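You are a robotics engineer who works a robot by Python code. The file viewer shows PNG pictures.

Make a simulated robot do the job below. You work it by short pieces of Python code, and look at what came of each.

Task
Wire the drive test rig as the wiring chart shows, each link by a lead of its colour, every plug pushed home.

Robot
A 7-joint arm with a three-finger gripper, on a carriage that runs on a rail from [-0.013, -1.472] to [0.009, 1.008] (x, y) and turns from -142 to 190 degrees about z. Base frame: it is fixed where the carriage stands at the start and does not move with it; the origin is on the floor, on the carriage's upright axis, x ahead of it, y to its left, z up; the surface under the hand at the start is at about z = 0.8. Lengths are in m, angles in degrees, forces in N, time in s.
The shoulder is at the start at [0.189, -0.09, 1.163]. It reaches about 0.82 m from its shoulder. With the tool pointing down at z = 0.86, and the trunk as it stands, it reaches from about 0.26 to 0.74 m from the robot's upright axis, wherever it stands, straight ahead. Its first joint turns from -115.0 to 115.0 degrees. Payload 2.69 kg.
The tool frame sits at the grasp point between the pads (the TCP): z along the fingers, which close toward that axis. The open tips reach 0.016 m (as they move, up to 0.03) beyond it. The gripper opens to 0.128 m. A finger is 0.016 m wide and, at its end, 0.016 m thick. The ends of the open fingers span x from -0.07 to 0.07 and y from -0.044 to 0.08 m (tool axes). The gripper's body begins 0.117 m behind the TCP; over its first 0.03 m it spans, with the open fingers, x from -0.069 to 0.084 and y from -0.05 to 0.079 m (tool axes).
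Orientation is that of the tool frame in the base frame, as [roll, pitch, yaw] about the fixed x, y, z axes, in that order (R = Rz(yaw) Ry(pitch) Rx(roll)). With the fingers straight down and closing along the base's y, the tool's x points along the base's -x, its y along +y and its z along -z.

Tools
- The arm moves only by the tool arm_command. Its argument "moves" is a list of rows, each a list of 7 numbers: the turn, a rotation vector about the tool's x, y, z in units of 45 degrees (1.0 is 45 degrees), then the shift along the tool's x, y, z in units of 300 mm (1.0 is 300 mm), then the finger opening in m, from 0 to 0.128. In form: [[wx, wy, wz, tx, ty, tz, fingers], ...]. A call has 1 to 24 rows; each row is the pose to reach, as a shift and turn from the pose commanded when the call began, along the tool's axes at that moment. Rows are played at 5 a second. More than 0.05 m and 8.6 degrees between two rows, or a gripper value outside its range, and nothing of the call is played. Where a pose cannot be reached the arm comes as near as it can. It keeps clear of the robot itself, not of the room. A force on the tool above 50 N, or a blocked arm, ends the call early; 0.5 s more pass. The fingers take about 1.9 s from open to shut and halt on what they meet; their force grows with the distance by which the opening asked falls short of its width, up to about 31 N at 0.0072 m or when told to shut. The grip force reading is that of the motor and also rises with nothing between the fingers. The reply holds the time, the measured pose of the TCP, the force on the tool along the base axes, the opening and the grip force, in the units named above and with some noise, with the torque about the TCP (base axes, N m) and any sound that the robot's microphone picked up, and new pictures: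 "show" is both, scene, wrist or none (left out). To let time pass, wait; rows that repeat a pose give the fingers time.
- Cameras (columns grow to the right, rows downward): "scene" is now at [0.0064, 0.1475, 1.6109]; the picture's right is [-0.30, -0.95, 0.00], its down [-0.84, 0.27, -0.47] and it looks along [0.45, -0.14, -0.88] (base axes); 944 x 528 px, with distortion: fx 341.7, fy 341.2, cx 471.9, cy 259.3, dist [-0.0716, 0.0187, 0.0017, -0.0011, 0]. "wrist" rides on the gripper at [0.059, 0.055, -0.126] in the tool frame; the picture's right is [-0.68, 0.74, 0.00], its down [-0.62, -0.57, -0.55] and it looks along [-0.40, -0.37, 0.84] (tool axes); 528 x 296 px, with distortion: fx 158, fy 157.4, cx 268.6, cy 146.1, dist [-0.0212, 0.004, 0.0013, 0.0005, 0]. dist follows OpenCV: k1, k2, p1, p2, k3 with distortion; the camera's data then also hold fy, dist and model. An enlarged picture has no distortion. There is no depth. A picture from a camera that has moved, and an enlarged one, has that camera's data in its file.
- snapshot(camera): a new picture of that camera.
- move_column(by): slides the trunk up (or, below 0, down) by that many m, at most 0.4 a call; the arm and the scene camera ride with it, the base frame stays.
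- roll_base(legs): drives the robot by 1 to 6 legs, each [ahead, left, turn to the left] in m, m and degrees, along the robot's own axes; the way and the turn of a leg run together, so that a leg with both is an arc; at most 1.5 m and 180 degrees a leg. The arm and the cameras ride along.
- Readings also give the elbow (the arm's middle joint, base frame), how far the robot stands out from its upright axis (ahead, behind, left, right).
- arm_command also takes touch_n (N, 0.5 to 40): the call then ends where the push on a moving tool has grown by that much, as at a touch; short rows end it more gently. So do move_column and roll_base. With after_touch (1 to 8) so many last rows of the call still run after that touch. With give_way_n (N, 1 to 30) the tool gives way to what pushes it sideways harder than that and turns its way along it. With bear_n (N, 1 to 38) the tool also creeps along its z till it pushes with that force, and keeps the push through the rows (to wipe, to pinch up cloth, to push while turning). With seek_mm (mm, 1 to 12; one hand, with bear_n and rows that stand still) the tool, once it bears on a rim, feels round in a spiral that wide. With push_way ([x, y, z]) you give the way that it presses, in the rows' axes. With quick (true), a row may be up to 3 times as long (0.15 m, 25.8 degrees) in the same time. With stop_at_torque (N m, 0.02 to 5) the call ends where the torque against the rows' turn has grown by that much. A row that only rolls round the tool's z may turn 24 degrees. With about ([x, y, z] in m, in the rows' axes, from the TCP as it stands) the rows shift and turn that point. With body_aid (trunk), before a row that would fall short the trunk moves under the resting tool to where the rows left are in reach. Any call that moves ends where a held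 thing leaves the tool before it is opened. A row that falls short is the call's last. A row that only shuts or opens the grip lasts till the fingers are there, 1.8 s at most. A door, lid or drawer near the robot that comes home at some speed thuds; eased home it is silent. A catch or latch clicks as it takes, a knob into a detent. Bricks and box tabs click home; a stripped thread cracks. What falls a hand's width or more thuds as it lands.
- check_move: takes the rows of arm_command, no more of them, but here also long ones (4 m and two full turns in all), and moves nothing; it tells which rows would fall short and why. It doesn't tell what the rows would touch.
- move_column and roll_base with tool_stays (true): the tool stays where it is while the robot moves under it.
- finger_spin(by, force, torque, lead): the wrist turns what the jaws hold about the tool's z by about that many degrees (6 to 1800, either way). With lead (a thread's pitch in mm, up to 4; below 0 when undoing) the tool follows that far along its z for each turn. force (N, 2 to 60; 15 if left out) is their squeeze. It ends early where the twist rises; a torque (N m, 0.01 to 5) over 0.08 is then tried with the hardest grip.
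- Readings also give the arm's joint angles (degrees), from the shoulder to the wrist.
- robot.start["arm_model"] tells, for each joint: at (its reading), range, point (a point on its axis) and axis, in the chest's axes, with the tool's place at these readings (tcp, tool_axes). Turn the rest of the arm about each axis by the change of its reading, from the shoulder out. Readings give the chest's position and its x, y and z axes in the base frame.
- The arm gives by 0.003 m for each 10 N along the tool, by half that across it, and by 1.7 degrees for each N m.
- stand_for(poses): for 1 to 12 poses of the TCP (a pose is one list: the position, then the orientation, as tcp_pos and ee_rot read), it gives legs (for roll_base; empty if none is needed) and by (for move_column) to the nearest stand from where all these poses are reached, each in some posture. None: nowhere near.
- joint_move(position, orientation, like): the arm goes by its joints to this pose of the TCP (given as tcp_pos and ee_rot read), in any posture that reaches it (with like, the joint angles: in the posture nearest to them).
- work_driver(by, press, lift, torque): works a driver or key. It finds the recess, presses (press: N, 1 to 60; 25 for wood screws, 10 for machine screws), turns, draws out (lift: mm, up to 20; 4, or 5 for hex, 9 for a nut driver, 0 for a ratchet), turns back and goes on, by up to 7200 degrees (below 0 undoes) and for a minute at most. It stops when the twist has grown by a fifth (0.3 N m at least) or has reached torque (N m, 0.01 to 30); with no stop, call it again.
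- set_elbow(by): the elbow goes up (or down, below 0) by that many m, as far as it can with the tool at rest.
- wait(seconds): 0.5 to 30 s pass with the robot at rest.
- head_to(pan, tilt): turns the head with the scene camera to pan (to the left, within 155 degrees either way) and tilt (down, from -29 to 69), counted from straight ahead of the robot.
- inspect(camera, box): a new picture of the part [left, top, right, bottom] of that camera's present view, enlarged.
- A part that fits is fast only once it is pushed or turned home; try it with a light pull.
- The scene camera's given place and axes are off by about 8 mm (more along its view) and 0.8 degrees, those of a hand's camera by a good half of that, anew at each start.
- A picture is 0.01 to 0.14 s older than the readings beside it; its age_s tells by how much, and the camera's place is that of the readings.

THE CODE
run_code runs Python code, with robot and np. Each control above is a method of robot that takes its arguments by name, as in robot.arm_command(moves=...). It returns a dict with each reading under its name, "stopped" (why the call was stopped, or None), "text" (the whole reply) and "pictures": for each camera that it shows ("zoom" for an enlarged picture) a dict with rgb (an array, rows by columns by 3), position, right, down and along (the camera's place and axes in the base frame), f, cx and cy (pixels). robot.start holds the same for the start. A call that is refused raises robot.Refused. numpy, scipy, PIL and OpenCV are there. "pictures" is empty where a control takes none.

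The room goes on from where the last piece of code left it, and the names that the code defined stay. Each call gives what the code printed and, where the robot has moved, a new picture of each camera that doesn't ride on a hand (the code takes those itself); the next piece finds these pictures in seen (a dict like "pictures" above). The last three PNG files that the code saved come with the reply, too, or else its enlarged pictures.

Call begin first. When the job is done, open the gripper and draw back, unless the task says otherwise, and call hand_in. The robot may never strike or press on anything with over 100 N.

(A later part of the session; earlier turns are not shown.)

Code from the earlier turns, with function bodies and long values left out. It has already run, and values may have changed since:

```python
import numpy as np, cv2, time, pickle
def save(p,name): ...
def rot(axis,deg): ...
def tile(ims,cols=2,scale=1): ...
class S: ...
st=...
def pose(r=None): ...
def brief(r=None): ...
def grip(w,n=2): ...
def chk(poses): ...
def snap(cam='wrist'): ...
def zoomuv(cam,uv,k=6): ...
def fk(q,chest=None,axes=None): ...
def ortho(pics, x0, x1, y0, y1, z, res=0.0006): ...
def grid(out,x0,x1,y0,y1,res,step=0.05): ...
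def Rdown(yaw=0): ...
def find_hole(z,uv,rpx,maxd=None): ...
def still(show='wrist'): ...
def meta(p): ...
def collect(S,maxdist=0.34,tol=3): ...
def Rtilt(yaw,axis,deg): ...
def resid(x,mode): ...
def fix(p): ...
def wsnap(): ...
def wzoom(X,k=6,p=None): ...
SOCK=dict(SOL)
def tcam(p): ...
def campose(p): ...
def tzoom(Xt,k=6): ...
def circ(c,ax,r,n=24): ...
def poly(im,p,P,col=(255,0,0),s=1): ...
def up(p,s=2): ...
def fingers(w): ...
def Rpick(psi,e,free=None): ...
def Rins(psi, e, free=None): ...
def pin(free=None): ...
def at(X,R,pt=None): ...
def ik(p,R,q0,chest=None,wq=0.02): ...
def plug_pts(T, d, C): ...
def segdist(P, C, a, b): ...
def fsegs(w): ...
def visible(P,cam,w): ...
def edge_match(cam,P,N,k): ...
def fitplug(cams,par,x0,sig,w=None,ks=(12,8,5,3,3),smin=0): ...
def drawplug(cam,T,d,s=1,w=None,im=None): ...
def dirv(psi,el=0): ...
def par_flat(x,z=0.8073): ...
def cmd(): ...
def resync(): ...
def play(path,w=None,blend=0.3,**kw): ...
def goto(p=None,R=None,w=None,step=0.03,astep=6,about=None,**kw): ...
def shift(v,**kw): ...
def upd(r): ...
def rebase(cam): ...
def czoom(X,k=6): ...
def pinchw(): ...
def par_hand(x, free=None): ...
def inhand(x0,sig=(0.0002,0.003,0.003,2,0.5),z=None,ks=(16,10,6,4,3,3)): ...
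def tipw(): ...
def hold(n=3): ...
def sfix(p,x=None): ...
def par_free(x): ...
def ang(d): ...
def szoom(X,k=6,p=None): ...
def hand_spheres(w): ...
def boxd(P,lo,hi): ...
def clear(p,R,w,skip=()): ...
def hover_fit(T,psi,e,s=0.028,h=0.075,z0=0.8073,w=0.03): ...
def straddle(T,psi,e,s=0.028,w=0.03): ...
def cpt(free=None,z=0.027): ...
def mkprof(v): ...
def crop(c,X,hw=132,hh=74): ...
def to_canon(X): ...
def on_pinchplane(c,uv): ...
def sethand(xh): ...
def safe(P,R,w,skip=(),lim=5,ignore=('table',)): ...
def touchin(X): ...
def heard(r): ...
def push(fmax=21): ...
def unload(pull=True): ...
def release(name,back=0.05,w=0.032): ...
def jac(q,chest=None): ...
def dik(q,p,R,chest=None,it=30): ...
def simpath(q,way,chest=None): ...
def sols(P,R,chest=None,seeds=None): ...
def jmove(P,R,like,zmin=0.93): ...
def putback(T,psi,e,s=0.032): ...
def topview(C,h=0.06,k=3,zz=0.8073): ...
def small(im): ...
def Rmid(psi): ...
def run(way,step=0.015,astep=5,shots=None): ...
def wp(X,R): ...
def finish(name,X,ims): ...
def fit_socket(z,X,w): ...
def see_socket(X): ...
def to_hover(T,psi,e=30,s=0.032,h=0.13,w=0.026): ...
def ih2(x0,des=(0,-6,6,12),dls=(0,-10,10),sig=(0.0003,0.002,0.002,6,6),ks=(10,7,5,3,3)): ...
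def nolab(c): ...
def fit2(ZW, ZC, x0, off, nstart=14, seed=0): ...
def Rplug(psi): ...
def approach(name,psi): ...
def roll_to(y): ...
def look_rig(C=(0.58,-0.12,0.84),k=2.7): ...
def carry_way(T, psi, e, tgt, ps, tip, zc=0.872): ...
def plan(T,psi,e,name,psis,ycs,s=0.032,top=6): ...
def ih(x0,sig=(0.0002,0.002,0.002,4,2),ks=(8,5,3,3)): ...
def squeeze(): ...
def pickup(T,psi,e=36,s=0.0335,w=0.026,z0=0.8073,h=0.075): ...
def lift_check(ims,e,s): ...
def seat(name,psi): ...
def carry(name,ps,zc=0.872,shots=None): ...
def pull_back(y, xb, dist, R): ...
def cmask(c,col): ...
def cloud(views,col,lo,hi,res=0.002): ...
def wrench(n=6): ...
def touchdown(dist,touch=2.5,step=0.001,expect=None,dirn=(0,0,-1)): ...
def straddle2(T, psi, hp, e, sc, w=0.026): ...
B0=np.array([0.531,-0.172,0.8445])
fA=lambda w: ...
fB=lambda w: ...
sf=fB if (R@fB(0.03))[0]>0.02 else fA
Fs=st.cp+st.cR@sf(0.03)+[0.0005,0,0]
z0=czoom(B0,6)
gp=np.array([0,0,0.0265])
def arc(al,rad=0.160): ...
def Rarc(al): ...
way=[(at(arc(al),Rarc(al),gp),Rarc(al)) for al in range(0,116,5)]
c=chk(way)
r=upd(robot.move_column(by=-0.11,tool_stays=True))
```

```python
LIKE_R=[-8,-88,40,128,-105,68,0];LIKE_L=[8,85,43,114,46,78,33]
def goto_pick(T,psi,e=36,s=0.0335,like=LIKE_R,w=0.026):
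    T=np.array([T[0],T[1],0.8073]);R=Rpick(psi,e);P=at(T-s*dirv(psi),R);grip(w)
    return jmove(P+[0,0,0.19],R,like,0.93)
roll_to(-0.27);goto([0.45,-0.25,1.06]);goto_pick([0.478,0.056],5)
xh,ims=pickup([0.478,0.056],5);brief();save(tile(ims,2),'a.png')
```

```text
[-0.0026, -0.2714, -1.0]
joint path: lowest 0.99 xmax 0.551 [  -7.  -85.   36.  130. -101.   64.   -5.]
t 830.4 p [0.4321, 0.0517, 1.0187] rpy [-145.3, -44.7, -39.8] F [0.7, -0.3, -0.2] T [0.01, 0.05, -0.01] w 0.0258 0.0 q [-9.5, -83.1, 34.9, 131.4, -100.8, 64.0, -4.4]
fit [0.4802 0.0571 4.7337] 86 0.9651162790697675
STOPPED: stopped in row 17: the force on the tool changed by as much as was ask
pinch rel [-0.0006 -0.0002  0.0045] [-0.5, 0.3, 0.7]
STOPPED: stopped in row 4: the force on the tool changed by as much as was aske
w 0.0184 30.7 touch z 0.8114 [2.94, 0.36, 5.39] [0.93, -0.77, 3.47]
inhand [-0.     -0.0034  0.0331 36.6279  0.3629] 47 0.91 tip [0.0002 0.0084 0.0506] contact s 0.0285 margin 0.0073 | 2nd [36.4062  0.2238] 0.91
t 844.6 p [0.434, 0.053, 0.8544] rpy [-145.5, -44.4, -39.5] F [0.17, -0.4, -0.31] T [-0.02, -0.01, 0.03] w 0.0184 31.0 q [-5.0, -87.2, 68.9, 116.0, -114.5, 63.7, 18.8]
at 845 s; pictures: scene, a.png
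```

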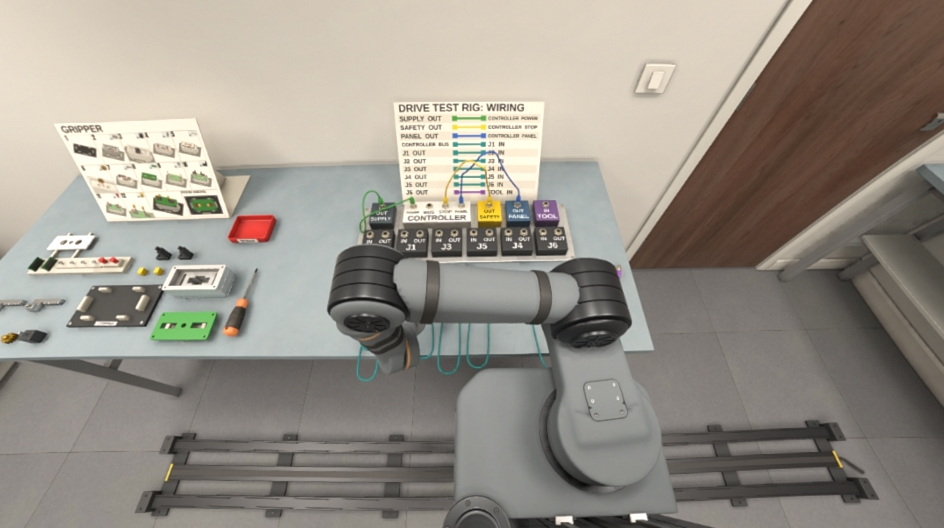

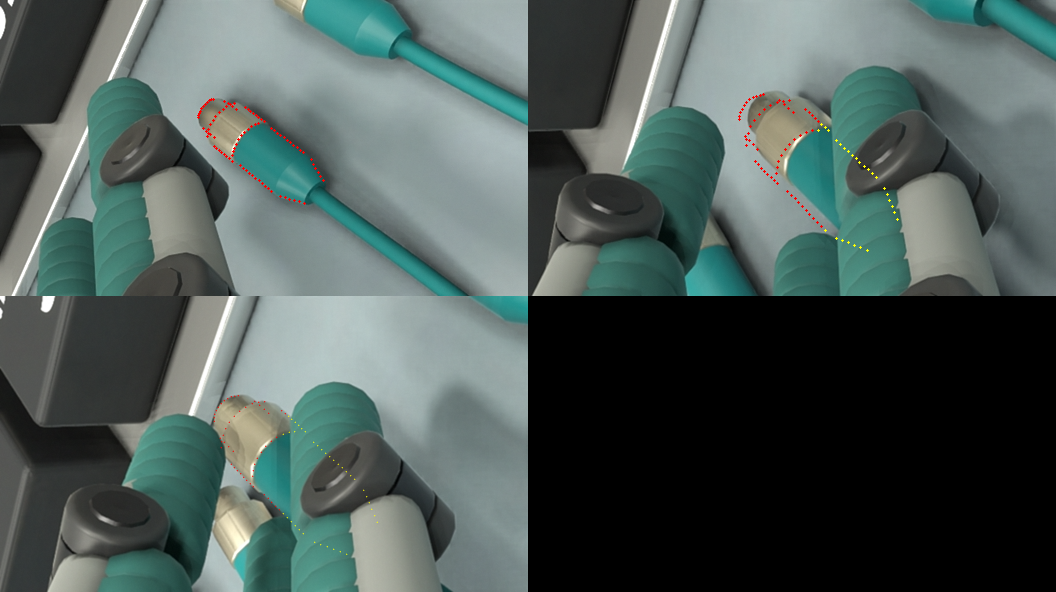

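```python
ps=-78;tgt=SOCK['J1I'];R2=Rplug(ps)
way=[wp([0.46,0.06,0.862],Rpick(-5,65)),wp([0.47,0.07,0.865],Rins(-45,15)),wp([0.51,0.08,0.87],R2),wp(tgt+[0,0,0.027],R2)]
print([safe(P,R,0.018) for P,R in way],clear(*wp(tgt-[0,0,0.008],R2),0.03),chk(way+[wp(tgt-[0,0,0.015],R2)])['text'][:300])
sh=[];ok=run(way,shots=sh);upd(robot.wait(seconds=1));brief()
save(tile(sh,2) if sh else np.zeros((8,8,3)),'a.png');save(szoom([0.52,0.06,0.84],4),'b.png')
```

```text
[{}, {}, {}, {}] {'front': (8, 0)} every row is in reach
t 855.9 p [0.6011, 0.0566, 0.9211] rpy [159.2, 30.6, -113.8] F [0.3, -0.15, -0.21] T [-0.01, -0.03, 0.03] w 0.0182 31.3 q [-8.0, -12.3, 60.3, 77.5, 34.7, 58.6, -104.4]
at 856 s; pictures: scene, a.png, b.png
```

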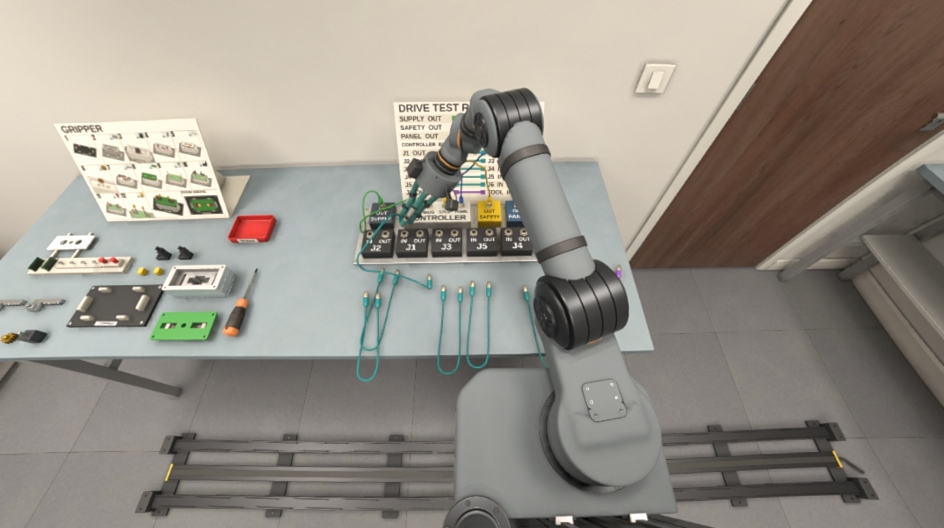

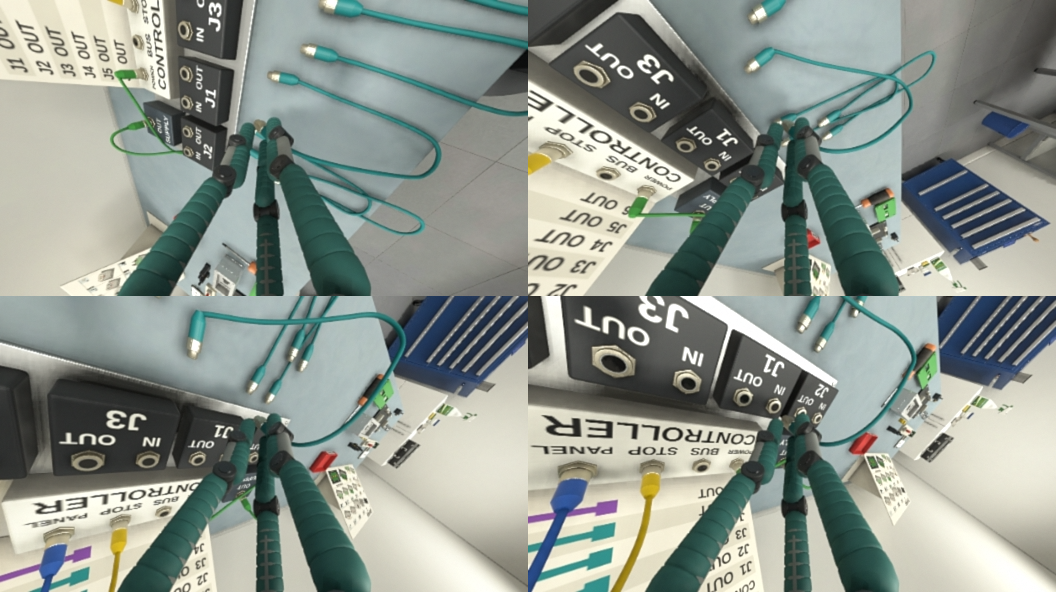

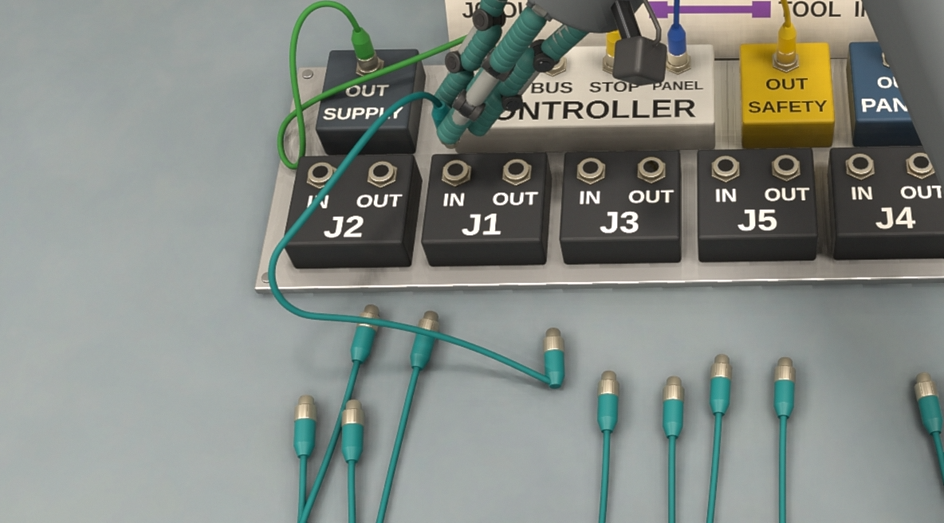

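```python
ok,ims=seat('J1I',ps);print(ok)
def overlook(C,psi=-30,h=0.07,k=3):
    R=Rins(psi,0);P=np.array([C[0],C[1],0.96])-R@np.array([0.02,0.02,0]);goto(P,R,w=0.026,astep=7);upd(robot.wait(seconds=1.5))
    z,o=topview(C,h,k);return z,np.hstack([z['rgb'],o[:296]])
if ok:
    shift([-0.03,-0.03,0.04]);z,o=overlook([0.47,0.02]);save(o,'b.png')
brief();save(tile(ims,3,0.6),'a.png')
```

```text
inhand [-0.     -0.0033  0.0325 37.7321 -0.3923] 51 0.94 tip [-0.0003  0.0086  0.0497] contact s 0.0282 margin 0.0063 | 2nd [37.9124 -0.3131] 0.92
hole [0.5946 0.0819 0.848 ] rim (np.int64(78), array([0.5946, 0.0818, 0.848 ]), np.int64(80))
STOPPED: stopped in row 9: the force on the tool changed by as much as was aske
touch tip [0.5942 0.082  0.8456] [0.3, 0.2, -1.0]
SOUND heard: snap
push True -2.4/2.0 -2.5/4.3 -3.8/5.7 -3.8/6.2 -2.5/8.0 -2.8/9.3 -4.1/10.6 -7.7/9.3 -8.6/9.2 -8.7/10.2 -8.7/13.9 [-0.73 -0.39 13.9 ]
unload -8.8/9.9 -8.8/4.4 -8.7/3.1 -8.7/2.6 -8.7/0.3 -8.8/-2.1
True
t 880.0 p [0.477, 0.0476, 0.9609] rpy [179.9, -0.1, -60.0] F [0.1, -0.11, 0.15] T [-0.01, -0.01, -0.05] w 0.0257 0.0 q [-21.1, -24.4, 37.1, 101.4, -12.8, 48.5, -88.0]
at 880 s; pictures: scene, b.png, a.png
```

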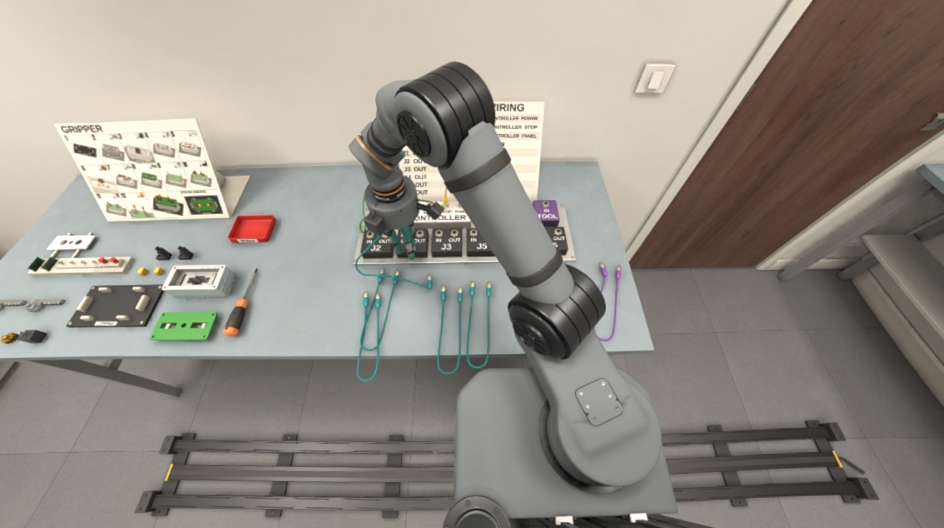

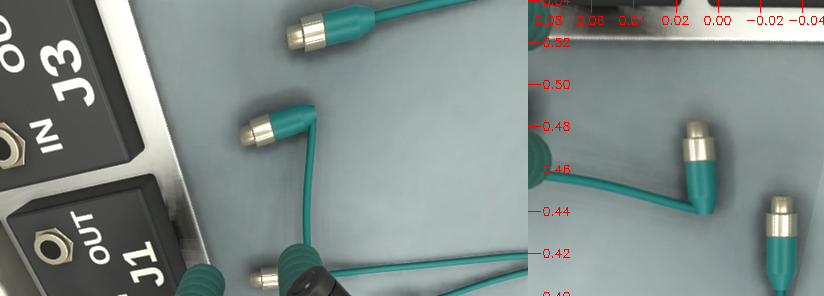

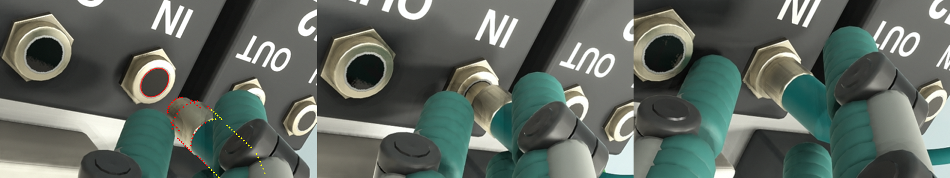

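```python
import inspect as _i
print(st.keys() if isinstance(st,dict) else vars(st).keys())
s=robot.snapshot(camera='scene'); w=robot.snapshot(camera='wrist')
from PIL import Image
Image.fromarray(s['pictures']['scene']['rgb']).save('a.png')
Image.fromarray(w['pictures']['wrist']['rgb']).resize((1056,592),Image.LANCZOS).save('b.png')
```

```text
dict_keys(['r', 'w', 'log', 'cp', 'cR', 'tip', 'e', 'xh', 'dir', 'last', 'margin', 'q'])
at 880 s; pictures: a.png, b.png
```

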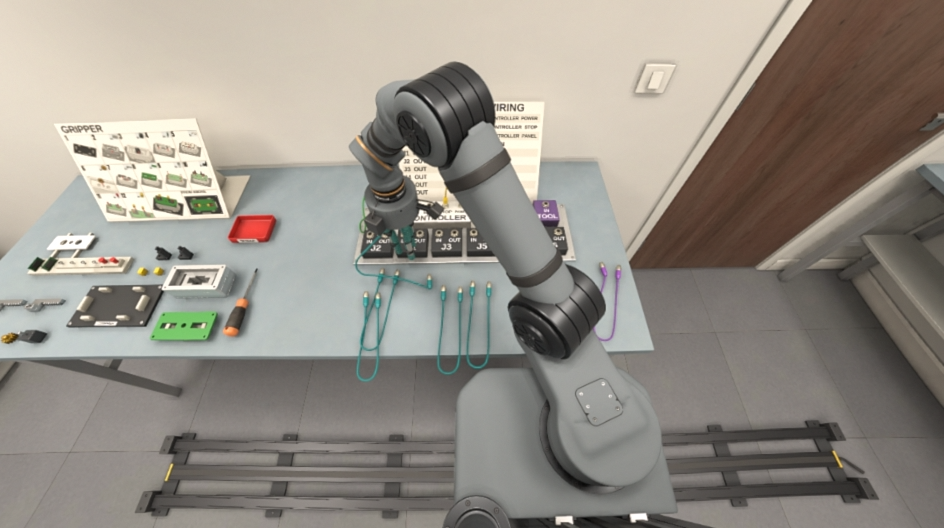

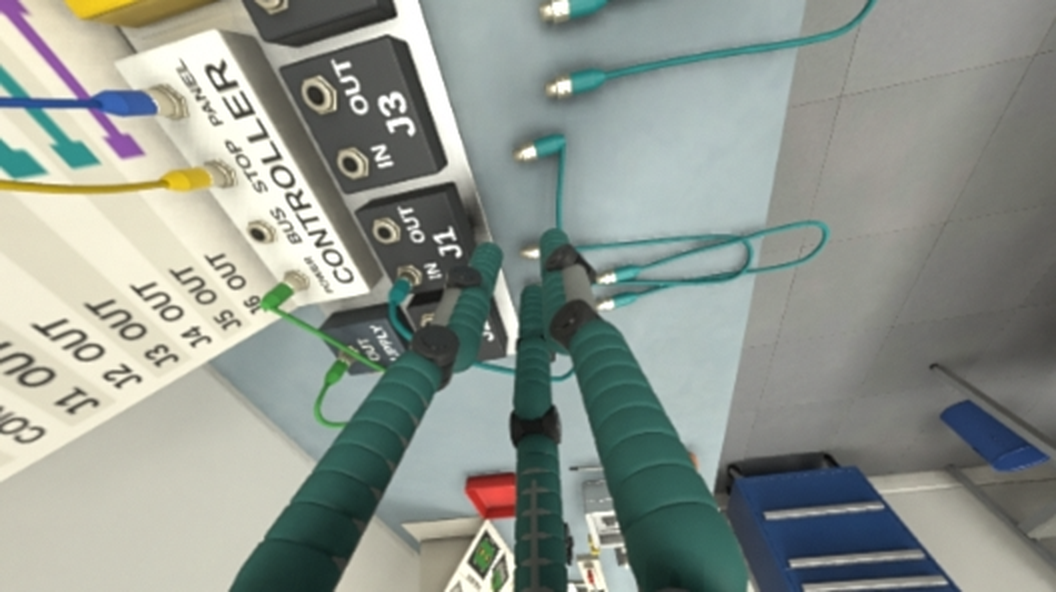

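```python
z,o=topview((0.45,0.03),0.09,2.5)
z2=szoom((0.46,0.05,0.81),5)
im=np.hstack([z['rgb'],o[:296]])
Image.fromarray(im).resize((im.shape[1]*2,im.shape[0]*2),Image.LANCZOS).save('a.png')
Image.fromarray(z2['rgb']).save('b.png')
x,n,q=fitplug([z],par_flat,[0.483,0.010,3],[.005,.005,10],0.026);print(x,n,q)
print(st.r['text'][:900])
```

```text
[0.483  0.0104 4.8114] 91 0.945054945054945
time_s: 880.0
tcp_pos: [0.477, 0.0476, 0.9609]
ee_rot: [179.9, -0.1, -60.0]
force: [-0.4, 0.1, 0.5]
mean force: [0.1, -0.11, 0.15]
torque: [-0.01, -0.01, -0.05]
gripper_width: 0.0257
gripper_force: 0.0
joint angles: [-21.1, -24.4, 37.1, 101.4, -12.8, 48.5, -88.0]
elbow: [0.3503, -0.0764, 1.3922]
trunk travel left (down, up): [-0.801, 0.189]
robot x, y, heading: [-0.0026, -0.2716, -1.0]
stands out: [0.542, 0.218, 1.491, 1.411]
chest position: [-0.0018, -0.2718, 1.1826]
chest axes: [[0.9999, -0.0171, 0.0], [0.0171, 0.9999, 0.0], [0.0, 0.0, 1.0]]
head pan, tilt: [-0.6, 57.5]
at 880 s; pictures: a.png, b.png
```

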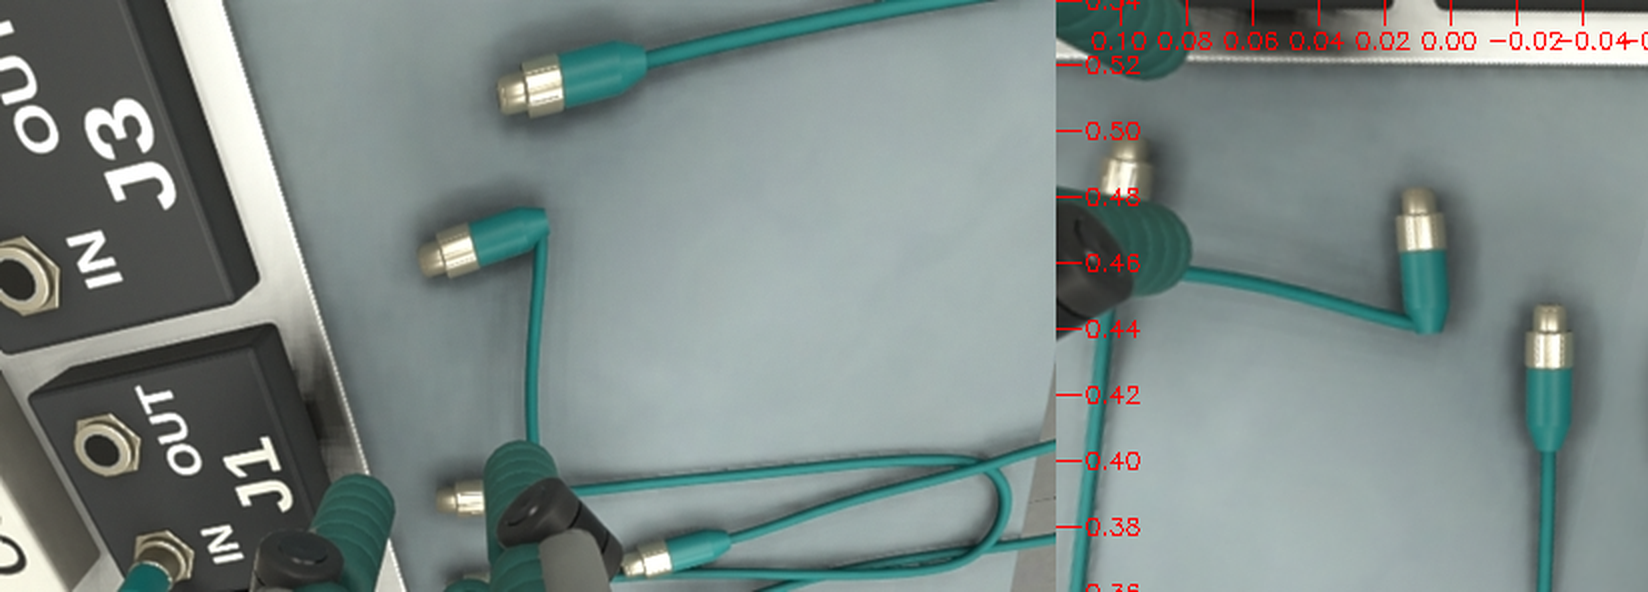

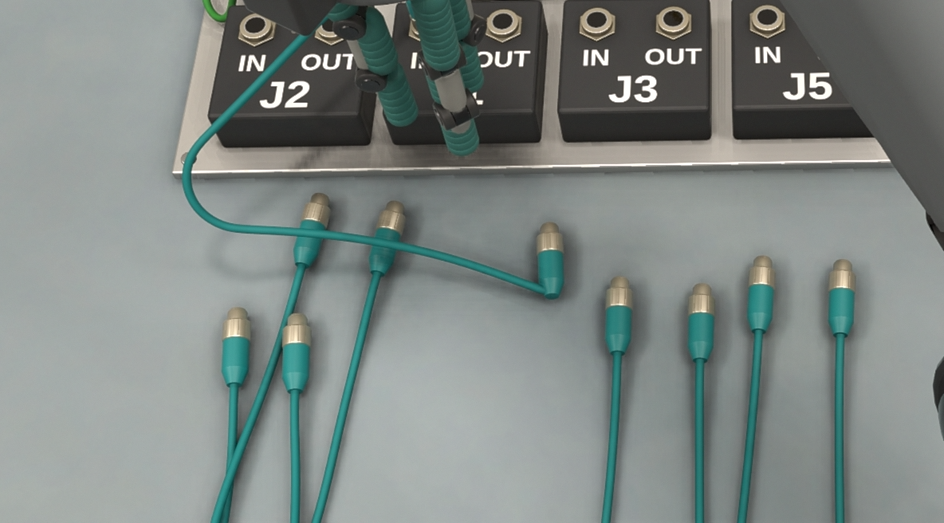

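```python
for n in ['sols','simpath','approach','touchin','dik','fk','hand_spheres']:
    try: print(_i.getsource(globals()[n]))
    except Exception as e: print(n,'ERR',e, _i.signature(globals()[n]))
res=plan((0.484,-0.015),-37,36,'BUS',[-145,-165,-180],[-0.35,-0.27,-0.2,-0.1],s=0.0335,top=12)
print(LIKE_R,LIKE_L)
```

```text
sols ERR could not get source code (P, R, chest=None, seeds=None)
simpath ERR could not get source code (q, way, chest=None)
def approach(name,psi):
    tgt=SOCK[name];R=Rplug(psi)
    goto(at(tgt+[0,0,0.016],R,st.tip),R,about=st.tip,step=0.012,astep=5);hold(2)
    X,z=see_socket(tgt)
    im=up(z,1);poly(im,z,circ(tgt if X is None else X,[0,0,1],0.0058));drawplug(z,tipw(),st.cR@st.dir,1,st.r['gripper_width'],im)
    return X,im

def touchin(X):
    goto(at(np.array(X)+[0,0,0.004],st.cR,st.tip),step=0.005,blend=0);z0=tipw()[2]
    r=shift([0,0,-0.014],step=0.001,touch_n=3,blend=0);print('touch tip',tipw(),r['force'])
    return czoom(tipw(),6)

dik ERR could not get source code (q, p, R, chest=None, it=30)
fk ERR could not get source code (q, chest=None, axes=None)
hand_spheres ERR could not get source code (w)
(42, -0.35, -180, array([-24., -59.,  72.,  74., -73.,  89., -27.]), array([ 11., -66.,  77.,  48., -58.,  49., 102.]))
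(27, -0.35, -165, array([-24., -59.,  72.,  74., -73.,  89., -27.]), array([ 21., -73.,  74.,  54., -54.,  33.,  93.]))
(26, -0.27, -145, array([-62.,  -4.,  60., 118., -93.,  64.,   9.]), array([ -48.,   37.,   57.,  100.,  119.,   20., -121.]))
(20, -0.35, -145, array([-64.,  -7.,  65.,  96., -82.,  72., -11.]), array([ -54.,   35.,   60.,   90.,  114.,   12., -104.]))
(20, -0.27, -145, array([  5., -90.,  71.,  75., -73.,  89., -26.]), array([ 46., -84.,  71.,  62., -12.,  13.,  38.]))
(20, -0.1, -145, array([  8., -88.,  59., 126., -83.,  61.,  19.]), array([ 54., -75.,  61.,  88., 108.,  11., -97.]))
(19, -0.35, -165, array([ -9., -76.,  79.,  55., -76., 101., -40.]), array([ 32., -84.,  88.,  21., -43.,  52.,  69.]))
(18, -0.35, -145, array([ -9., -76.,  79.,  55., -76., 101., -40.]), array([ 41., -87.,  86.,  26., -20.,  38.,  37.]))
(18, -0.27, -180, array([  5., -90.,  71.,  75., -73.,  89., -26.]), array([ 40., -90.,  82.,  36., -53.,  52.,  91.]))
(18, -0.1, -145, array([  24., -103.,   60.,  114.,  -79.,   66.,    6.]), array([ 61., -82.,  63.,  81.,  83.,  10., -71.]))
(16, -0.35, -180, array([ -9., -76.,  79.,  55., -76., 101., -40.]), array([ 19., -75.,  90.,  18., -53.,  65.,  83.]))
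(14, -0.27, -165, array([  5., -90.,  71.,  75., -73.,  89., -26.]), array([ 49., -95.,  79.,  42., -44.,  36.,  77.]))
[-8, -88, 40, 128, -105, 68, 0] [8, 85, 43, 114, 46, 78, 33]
at 880 s; pictures: none, as the robot has not moved
```

```python
shift([0,0,0.09]);roll_to(-0.35)
T=np.array([0.483,0.0104,0.8073])
R=Rpick(-5,50);P=at(T-0.022*dirv(5),R)
for q in sols(P+[0,0,0.15],R): print(np.round(q))
print(chk([(P+[0,0,0.19],R),(P,R)])['text'][:500])
Q,err,m=simpath(np.array(st.r['joint angles']),[(st.cp,st.cR),(P+[0,0,0.19],R),(P,R),(at(np.array([0.457,0.005,0.812]),Rpick(-37,36)),Rpick(-37,36))]);print(np.round(Q[::max(1,len(Q)//8)]),np.round(Q[-1]),err,m.min())
```

```text
[-0.0011, -0.3516, -1.0]
[ -3. -79.  43. 104. -75.  56. -32.]
[ -60.   -2.   32.  133. -106.   42.   -5.]
[ -25.  -52.   36.  121.  121.  -49. -172.]
[ -41.  -31.   33.  129.  109.  -45. -166.]
[ -85.   36.   34.  127. -113.   37.   -9.]
[ -70.   15.   32.  132. -111.   40.   -5.]
[ -57.   -6.   32.  132.   97.  -42. -164.]
[ -73.   18.   33.  131.   89.  -39. -165.]
[ 16. -98.  50.  87. -70.  63. -44.]
every row is in reach
[[ -22.  -23.   27.   94.  -19.   69.  -95.]
 [ -24.  -26.   25.  100.  -24.   61.  -87.]
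 [ -29.  -30.   23.  111.  -42.   49.  -66.]
 [ -33.  -36.   25.  121.  -68.   46.  -38.]
 [ -33.  -42.   32.  125.  -86.   48.  -18.]
 [ -29.  -47.   43.  123.  -95.   46.   -4.]
 [ -26.  -51.   54.  118. -102.   46.    6.]
 [ -25.  -53.   65.  112. -107.   46.   13.]
 [ -36.  -42.   69.  103.  -92.   55.    4.]
 [ -45.  -32.   75.   90.  -81.   67.   -6.]] [-49. -27.  79.  82. -78.  74. -11.] 0.00014002467443630686 22.140850465345437
at 883 s; pictures: scene
```

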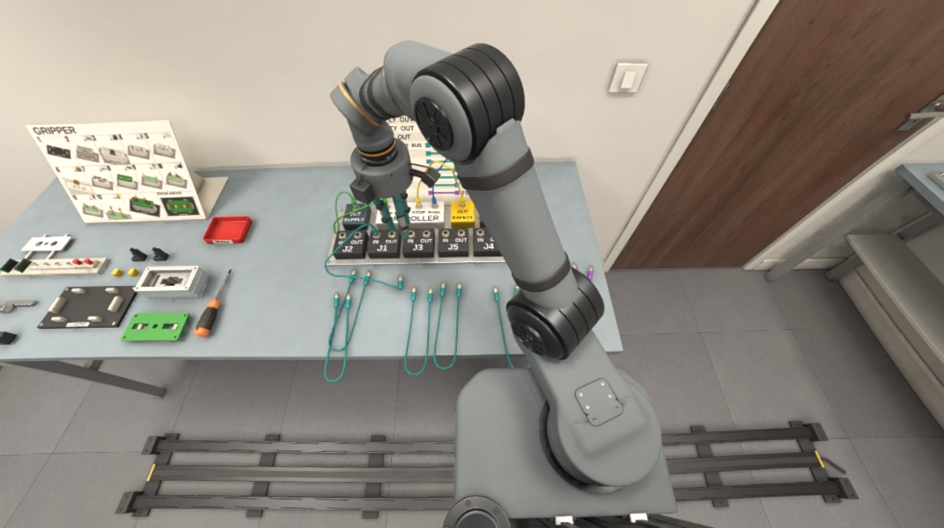

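```python
goto(P+[0,0,0.19],R,w=0.026,astep=7);brief()
x,n,q,i1=hover_fit(T,0,50,s=0.022,h=0.075,w=0.026)
T,d=par_flat(x);psi=x[2]
R=Rpick(psi-5,50);print(safe(at(T-0.027*d+[0,0,0.0045],R),R,0.026,ignore=('table','plate'),lim=3))
i2=straddle2(T,psi,psi-5,50,0.022)
brief()
save(tile([i1,i2],2,1.5),'a.png')
```

```text
t 884.3 p [0.4546, 0.0089, 1.0183] rpy [-157.5, -33.9, -41.6] F [-0.2, 0.0, 0.4] T [0.01, -0.02, 0.02] w 0.0257 0.0 q [-32.4, -42.7, 27.7, 123.9, -80.9, 49.9, -26.8]
fit [0.4818 0.0099 4.6857] 86 0.9534883720930233
{}
STOPPED: stopped in row 19: the force on the tool changed by as much as was ask
pinch rel [-0.0006 -0.0005  0.0048]
t 892.5 p [0.4467, 0.0076, 0.8345] rpy [-157.1, -33.6, -37.2] F [0.2, -0.4, 1.3] T [-0.01, 0.01, -0.01] w 0.0257 0.1 q [-18.5, -61.6, 63.5, 113.8, -109.8, 45.9, 14.3]
at 893 s; pictures: scene, a.png
```

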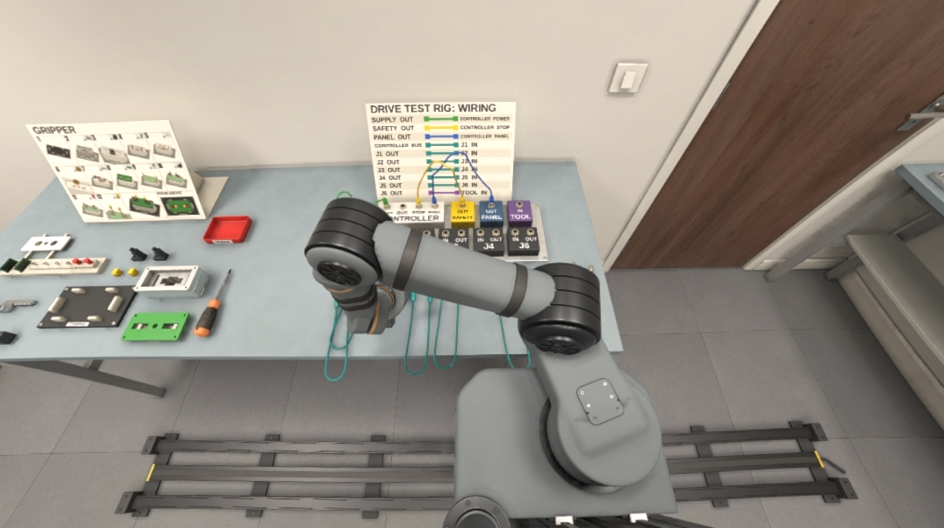

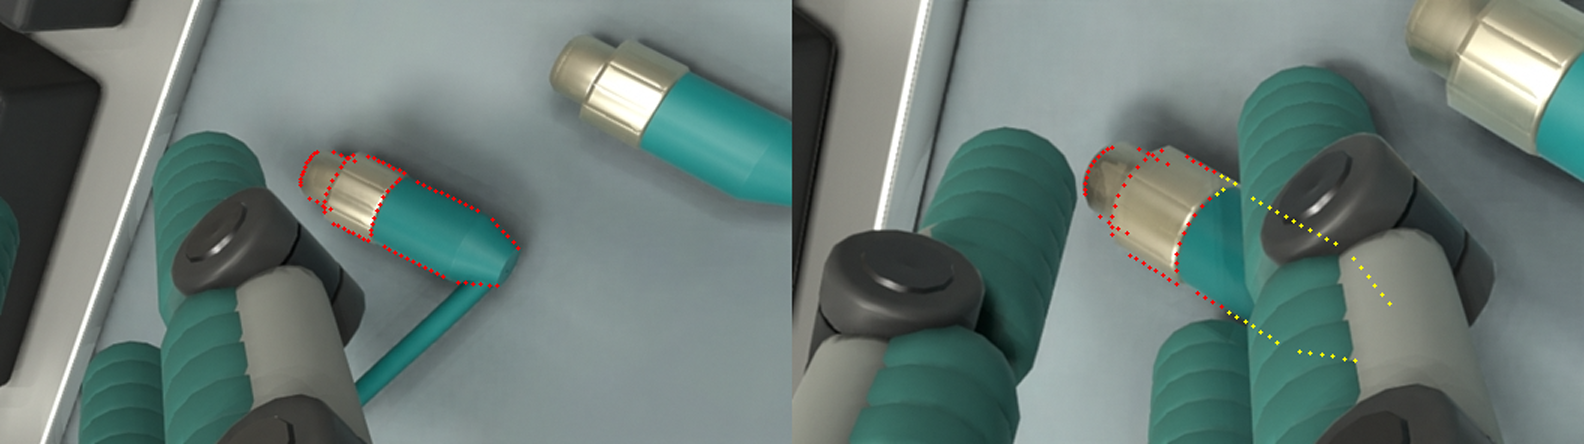

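```python
r=squeeze()
assert 0.015<r['gripper_width']<0.021
shift([0,0,0.006],step=0.002,blend=0);hold(2)
i1=czoom(T-0.015*d,6)
# plug pose in hand, taken from where it lay
pm,Rm=pose()
Tn=np.array([0.486,-0.014,0.8073]);pn=-38
dR=rot([0,0,1],pn-psi)
Pn=Tn+dR@(st.cp-T);Rn=dR@st.cR
print(safe(Pn,Rn,0.026,ignore=('table',),lim=3),chk([(Pn,Rn)])['text'][:200])
r=goto(Pn,Rn,about=pin(),step=0.005,astep=4);hold(2);brief()
i2=czoom(Tn-0.015*dirv(pn),6)
save(tile([i1['rgb'],drawplug(i2,Tn+[0,0,0.004],dirv(pn),w=0.018)],2,1.5),'a.png')
```

```text
STOPPED: stopped in row 6: the force on the tool changed by as much as was aske
w 0.0182 30.8 touch z 0.8109 [-0.33, -1.14, 5.6] [-1.06, -1.02, 4.99]
{} every row is in reach
t 901.5 p [0.4605, 0.0094, 0.8375] rpy [-157.2, -33.8, -80.3] F [-0.13, -0.12, -0.5] T [0.0, -0.04, 0.02] w 0.018 30.5 q [-42.2, -27.1, 70.1, 85.4, -65.3, 62.3, -15.6]
at 902 s; pictures: scene, a.png
```

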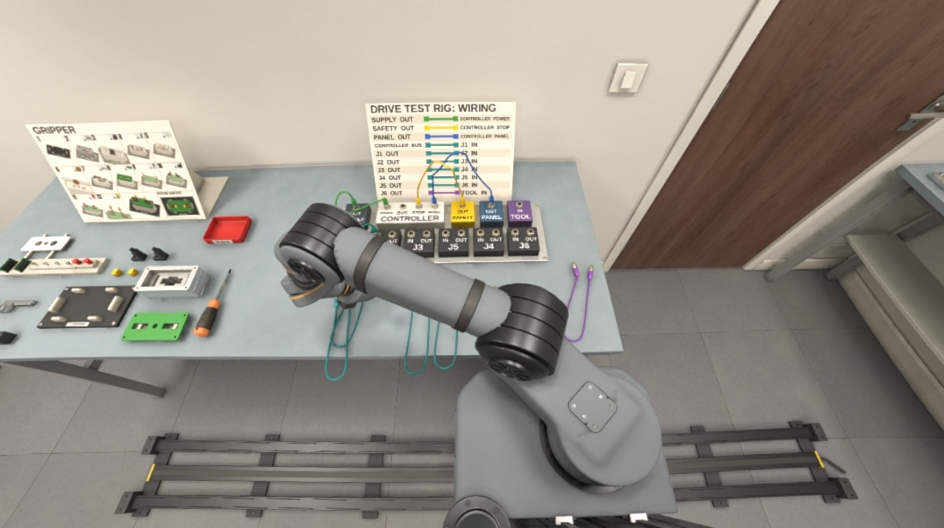

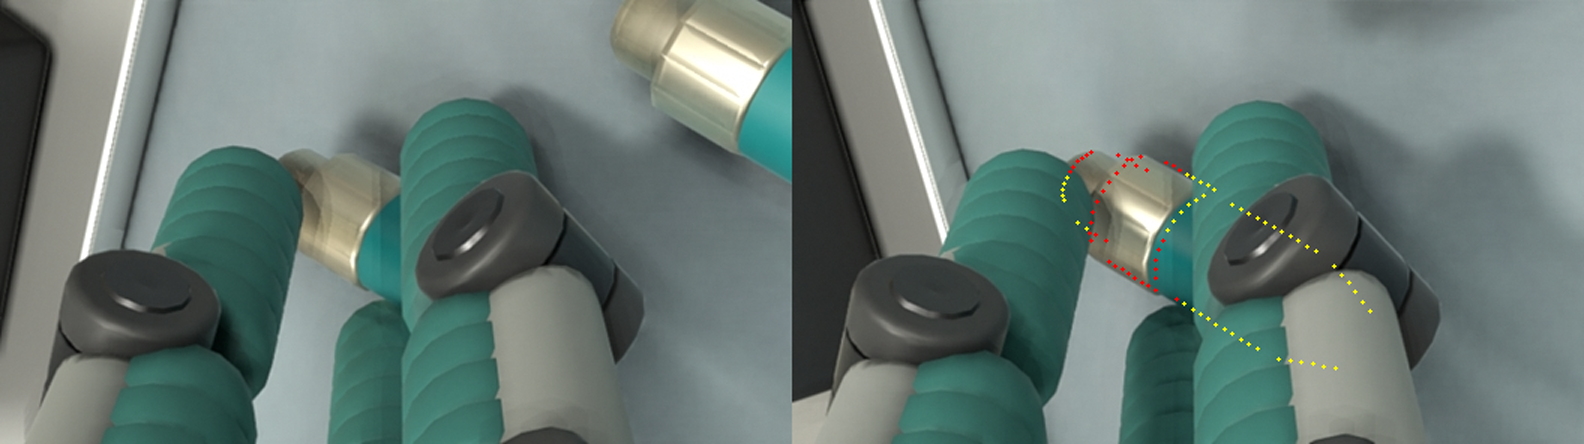

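```python
shift([0,0,-0.008],step=0.001,touch_n=2.5,blend=0);shift([0,0,0.001],blend=0)
grip(0.026);hold(3)
i1=czoom(Tn-0.015*dirv(pn),6)
shift([0,0,0.03],step=0.006)
upd(robot.wait(seconds=1.0))
x,n,q,i2=hover_fit(Tn,pn,44,s=0.0335,h=0.075,w=0.026)
z,o=topview((0.46,0.02),0.07,2.5)
save(tile([i1['rgb'],i2,z['rgb'],np.hstack([o[:296],np.zeros((296,528-o.shape[1],3),np.uint8)])],2,1.4),'a.png');brief()
```

```text
STOPPED: stopped in row 7: the force on the tool changed by as much as was aske
fit [  0.4872  -0.0156 -40.7247] 86 0.9418604651162791
t 909.4 p [0.451, 0.0133, 0.9024] rpy [-152.7, -38.4, -77.7] F [-0.18, 0.16, 0.17] T [-0.04, -0.05, 0.01] w 0.0261 0.1 q [-43.2, -30.6, 61.0, 93.0, -70.7, 69.3, -17.5]
at 909 s; pictures: scene, a.png
```

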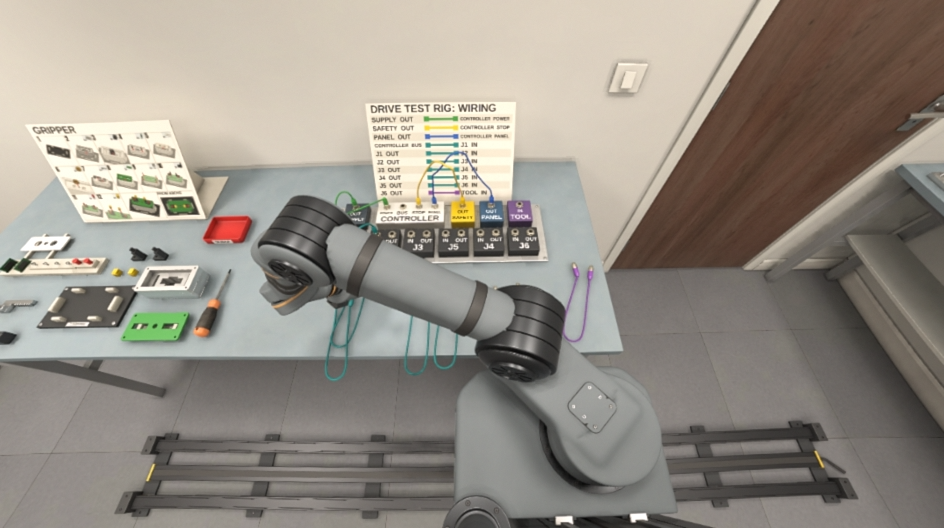

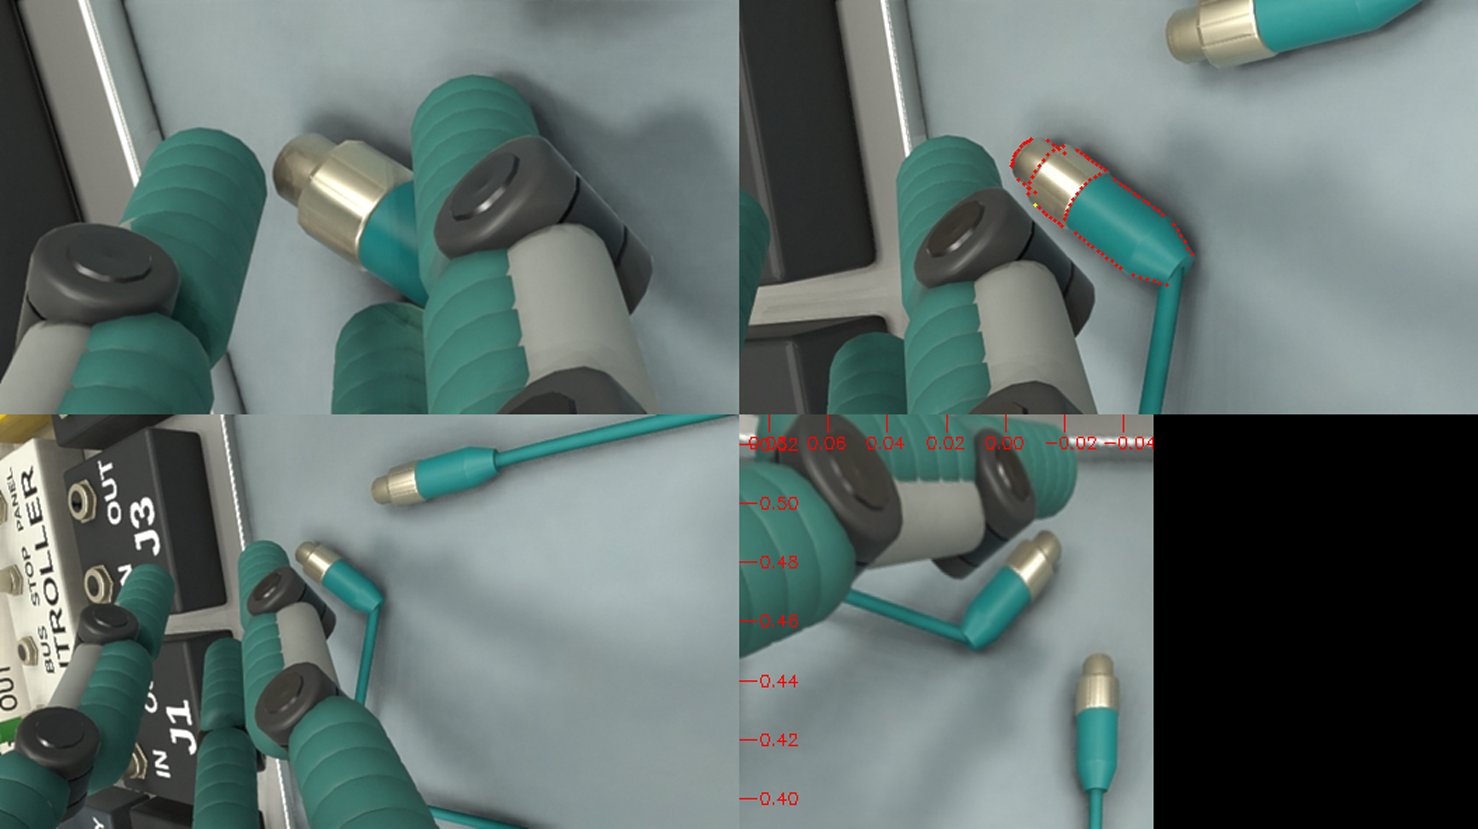

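```python
xh,ims=pickup((0.4872,-0.0156),-40.7,e=38,s=0.0335)
brief();save(tile(ims,2,1.4),'a.png')
```

```text
fit [  0.4872  -0.0152 -40.8814] 88 0.9318181818181818
STOPPED: stopped in row 19: the force on the tool changed by as much as was ask
pinch rel [0.0008 0.0001 0.0049] [-0.2, 0.8, 0.4]
STOPPED: stopped in row 6: the force on the tool changed by as much as was aske
w 0.018 31.1 touch z 0.8117 [-0.02, -0.21, 5.37] [0.16, -0.1, 3.15]
inhand [-0.     -0.0036  0.0331 38.4573 -0.6821] 50 0.92 tip [-0.0004  0.0092  0.0501] contact s 0.0286 margin 0.0066 | 2nd [38.6768 -0.7158] 0.88
t 923.8 p [0.4529, 0.0137, 0.8549] rpy [-147.6, -43.2, -83.8] F [-0.12, 0.05, -0.32] T [0.01, -0.01, 0.01] w 0.018 31.2 q [-47.2, -26.9, 75.0, 80.6, -74.2, 76.3, -16.3]
at 924 s; pictures: scene, a.png
```

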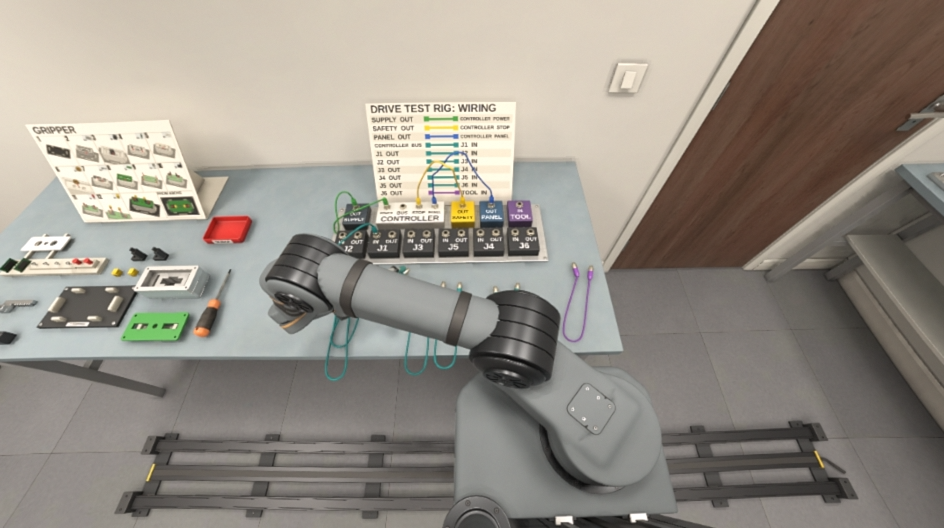

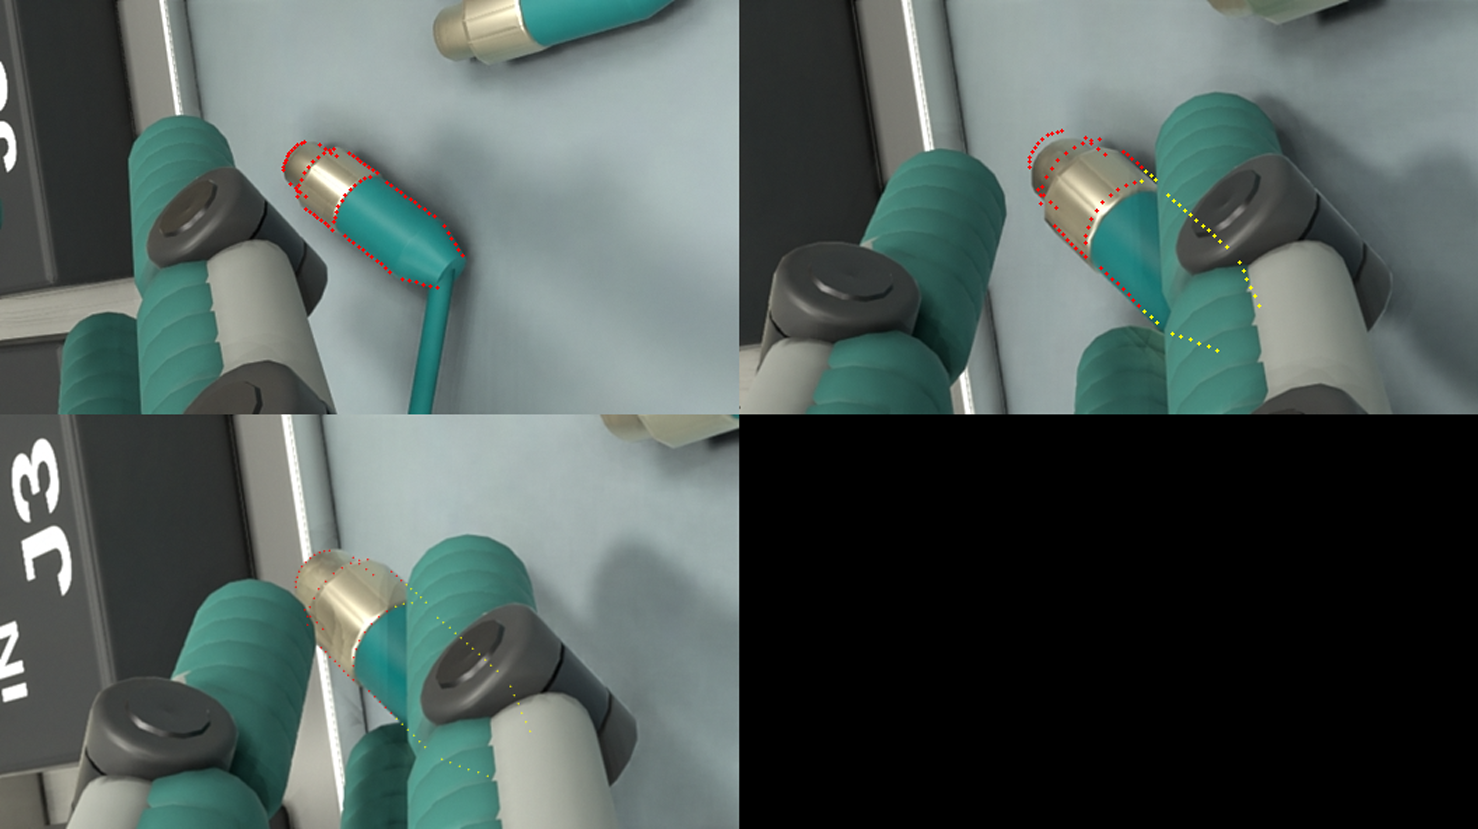

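```python
S=SOCK['BUS'];print(S,tipw())
def highway(name,ps,psi0,mid=(0.52,0.0),zt=0.99):
    S=SOCK[name];T=tipw()
    return [wp([T[0],T[1],0.88],Rpick(psi0,65)),wp([mid[0],mid[1],0.93],Rins(psi0+0.35*(ps-psi0),15)),wp([0.6*mid[0]+0.4*S[0],0.6*mid[1]+0.4*S[1],zt],Rins(psi0+0.7*(ps-psi0),st.e*0.8)),wp([S[0],S[1],zt],Rplug(ps)),wp([S[0],S[1],0.92],Rplug(ps)),wp(S+[0,0,0.027],Rplug(ps))]
for ps in (-150,-165,-180,-195):
    way=highway('BUS',ps,-41)
    fin=wp(S-[0,0,0.012],Rplug(ps))
    Q,err,m=simpath(np.array(st.r['joint angles']),[(st.cp,st.cR)]+way+[fin])
    print(ps,np.round(Q[-1]),round(err,4),round(m.min()),round(np.abs(Q[:,5]).min()),[safe(P,R,0.018) for P,R in way],clear(*fin,0.032),chk(way+[fin])['text'][:100])
```

```text
[0.6979 0.0164 0.8487] [ 0.4853 -0.015   0.8314]
-150 [ -8. -32.  60.  94.  31. -16.  15.] 0.0002 40 2 [{}, {}, {}, {}, {}, {}] {'back': (3, 0), 'STOP': (-1, 0), 'POWER': (18, 0)} every row is in reach
-165 [-89.  68.  71.  65. -35.   8.  64.] 0.0001 23 8 [{}, {}, {}, {}, {}, {}] {'back': (3, 0), 'STOP': (4, 0), 'POWER': (14, 0)} every row is in reach
-180 [-89.  62.  74.  56. -57.  25.  93.] 0.0002 23 11 [{}, {}, {}, {}, {}, {}] {'back': (3, 0), 'STOP': (11, 0), 'POWER': (11, 0)} every row is in reach
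-195 [-78.  44.  77.  51. -63.  43. 105.] 0.0002 31 11 [{}, {}, {}, {}, {}, {}] {'back': (3, 0), 'STOP': (14, 0), 'POWER': (3, 0)} every row is in reach
at 924 s; pictures: scene
```

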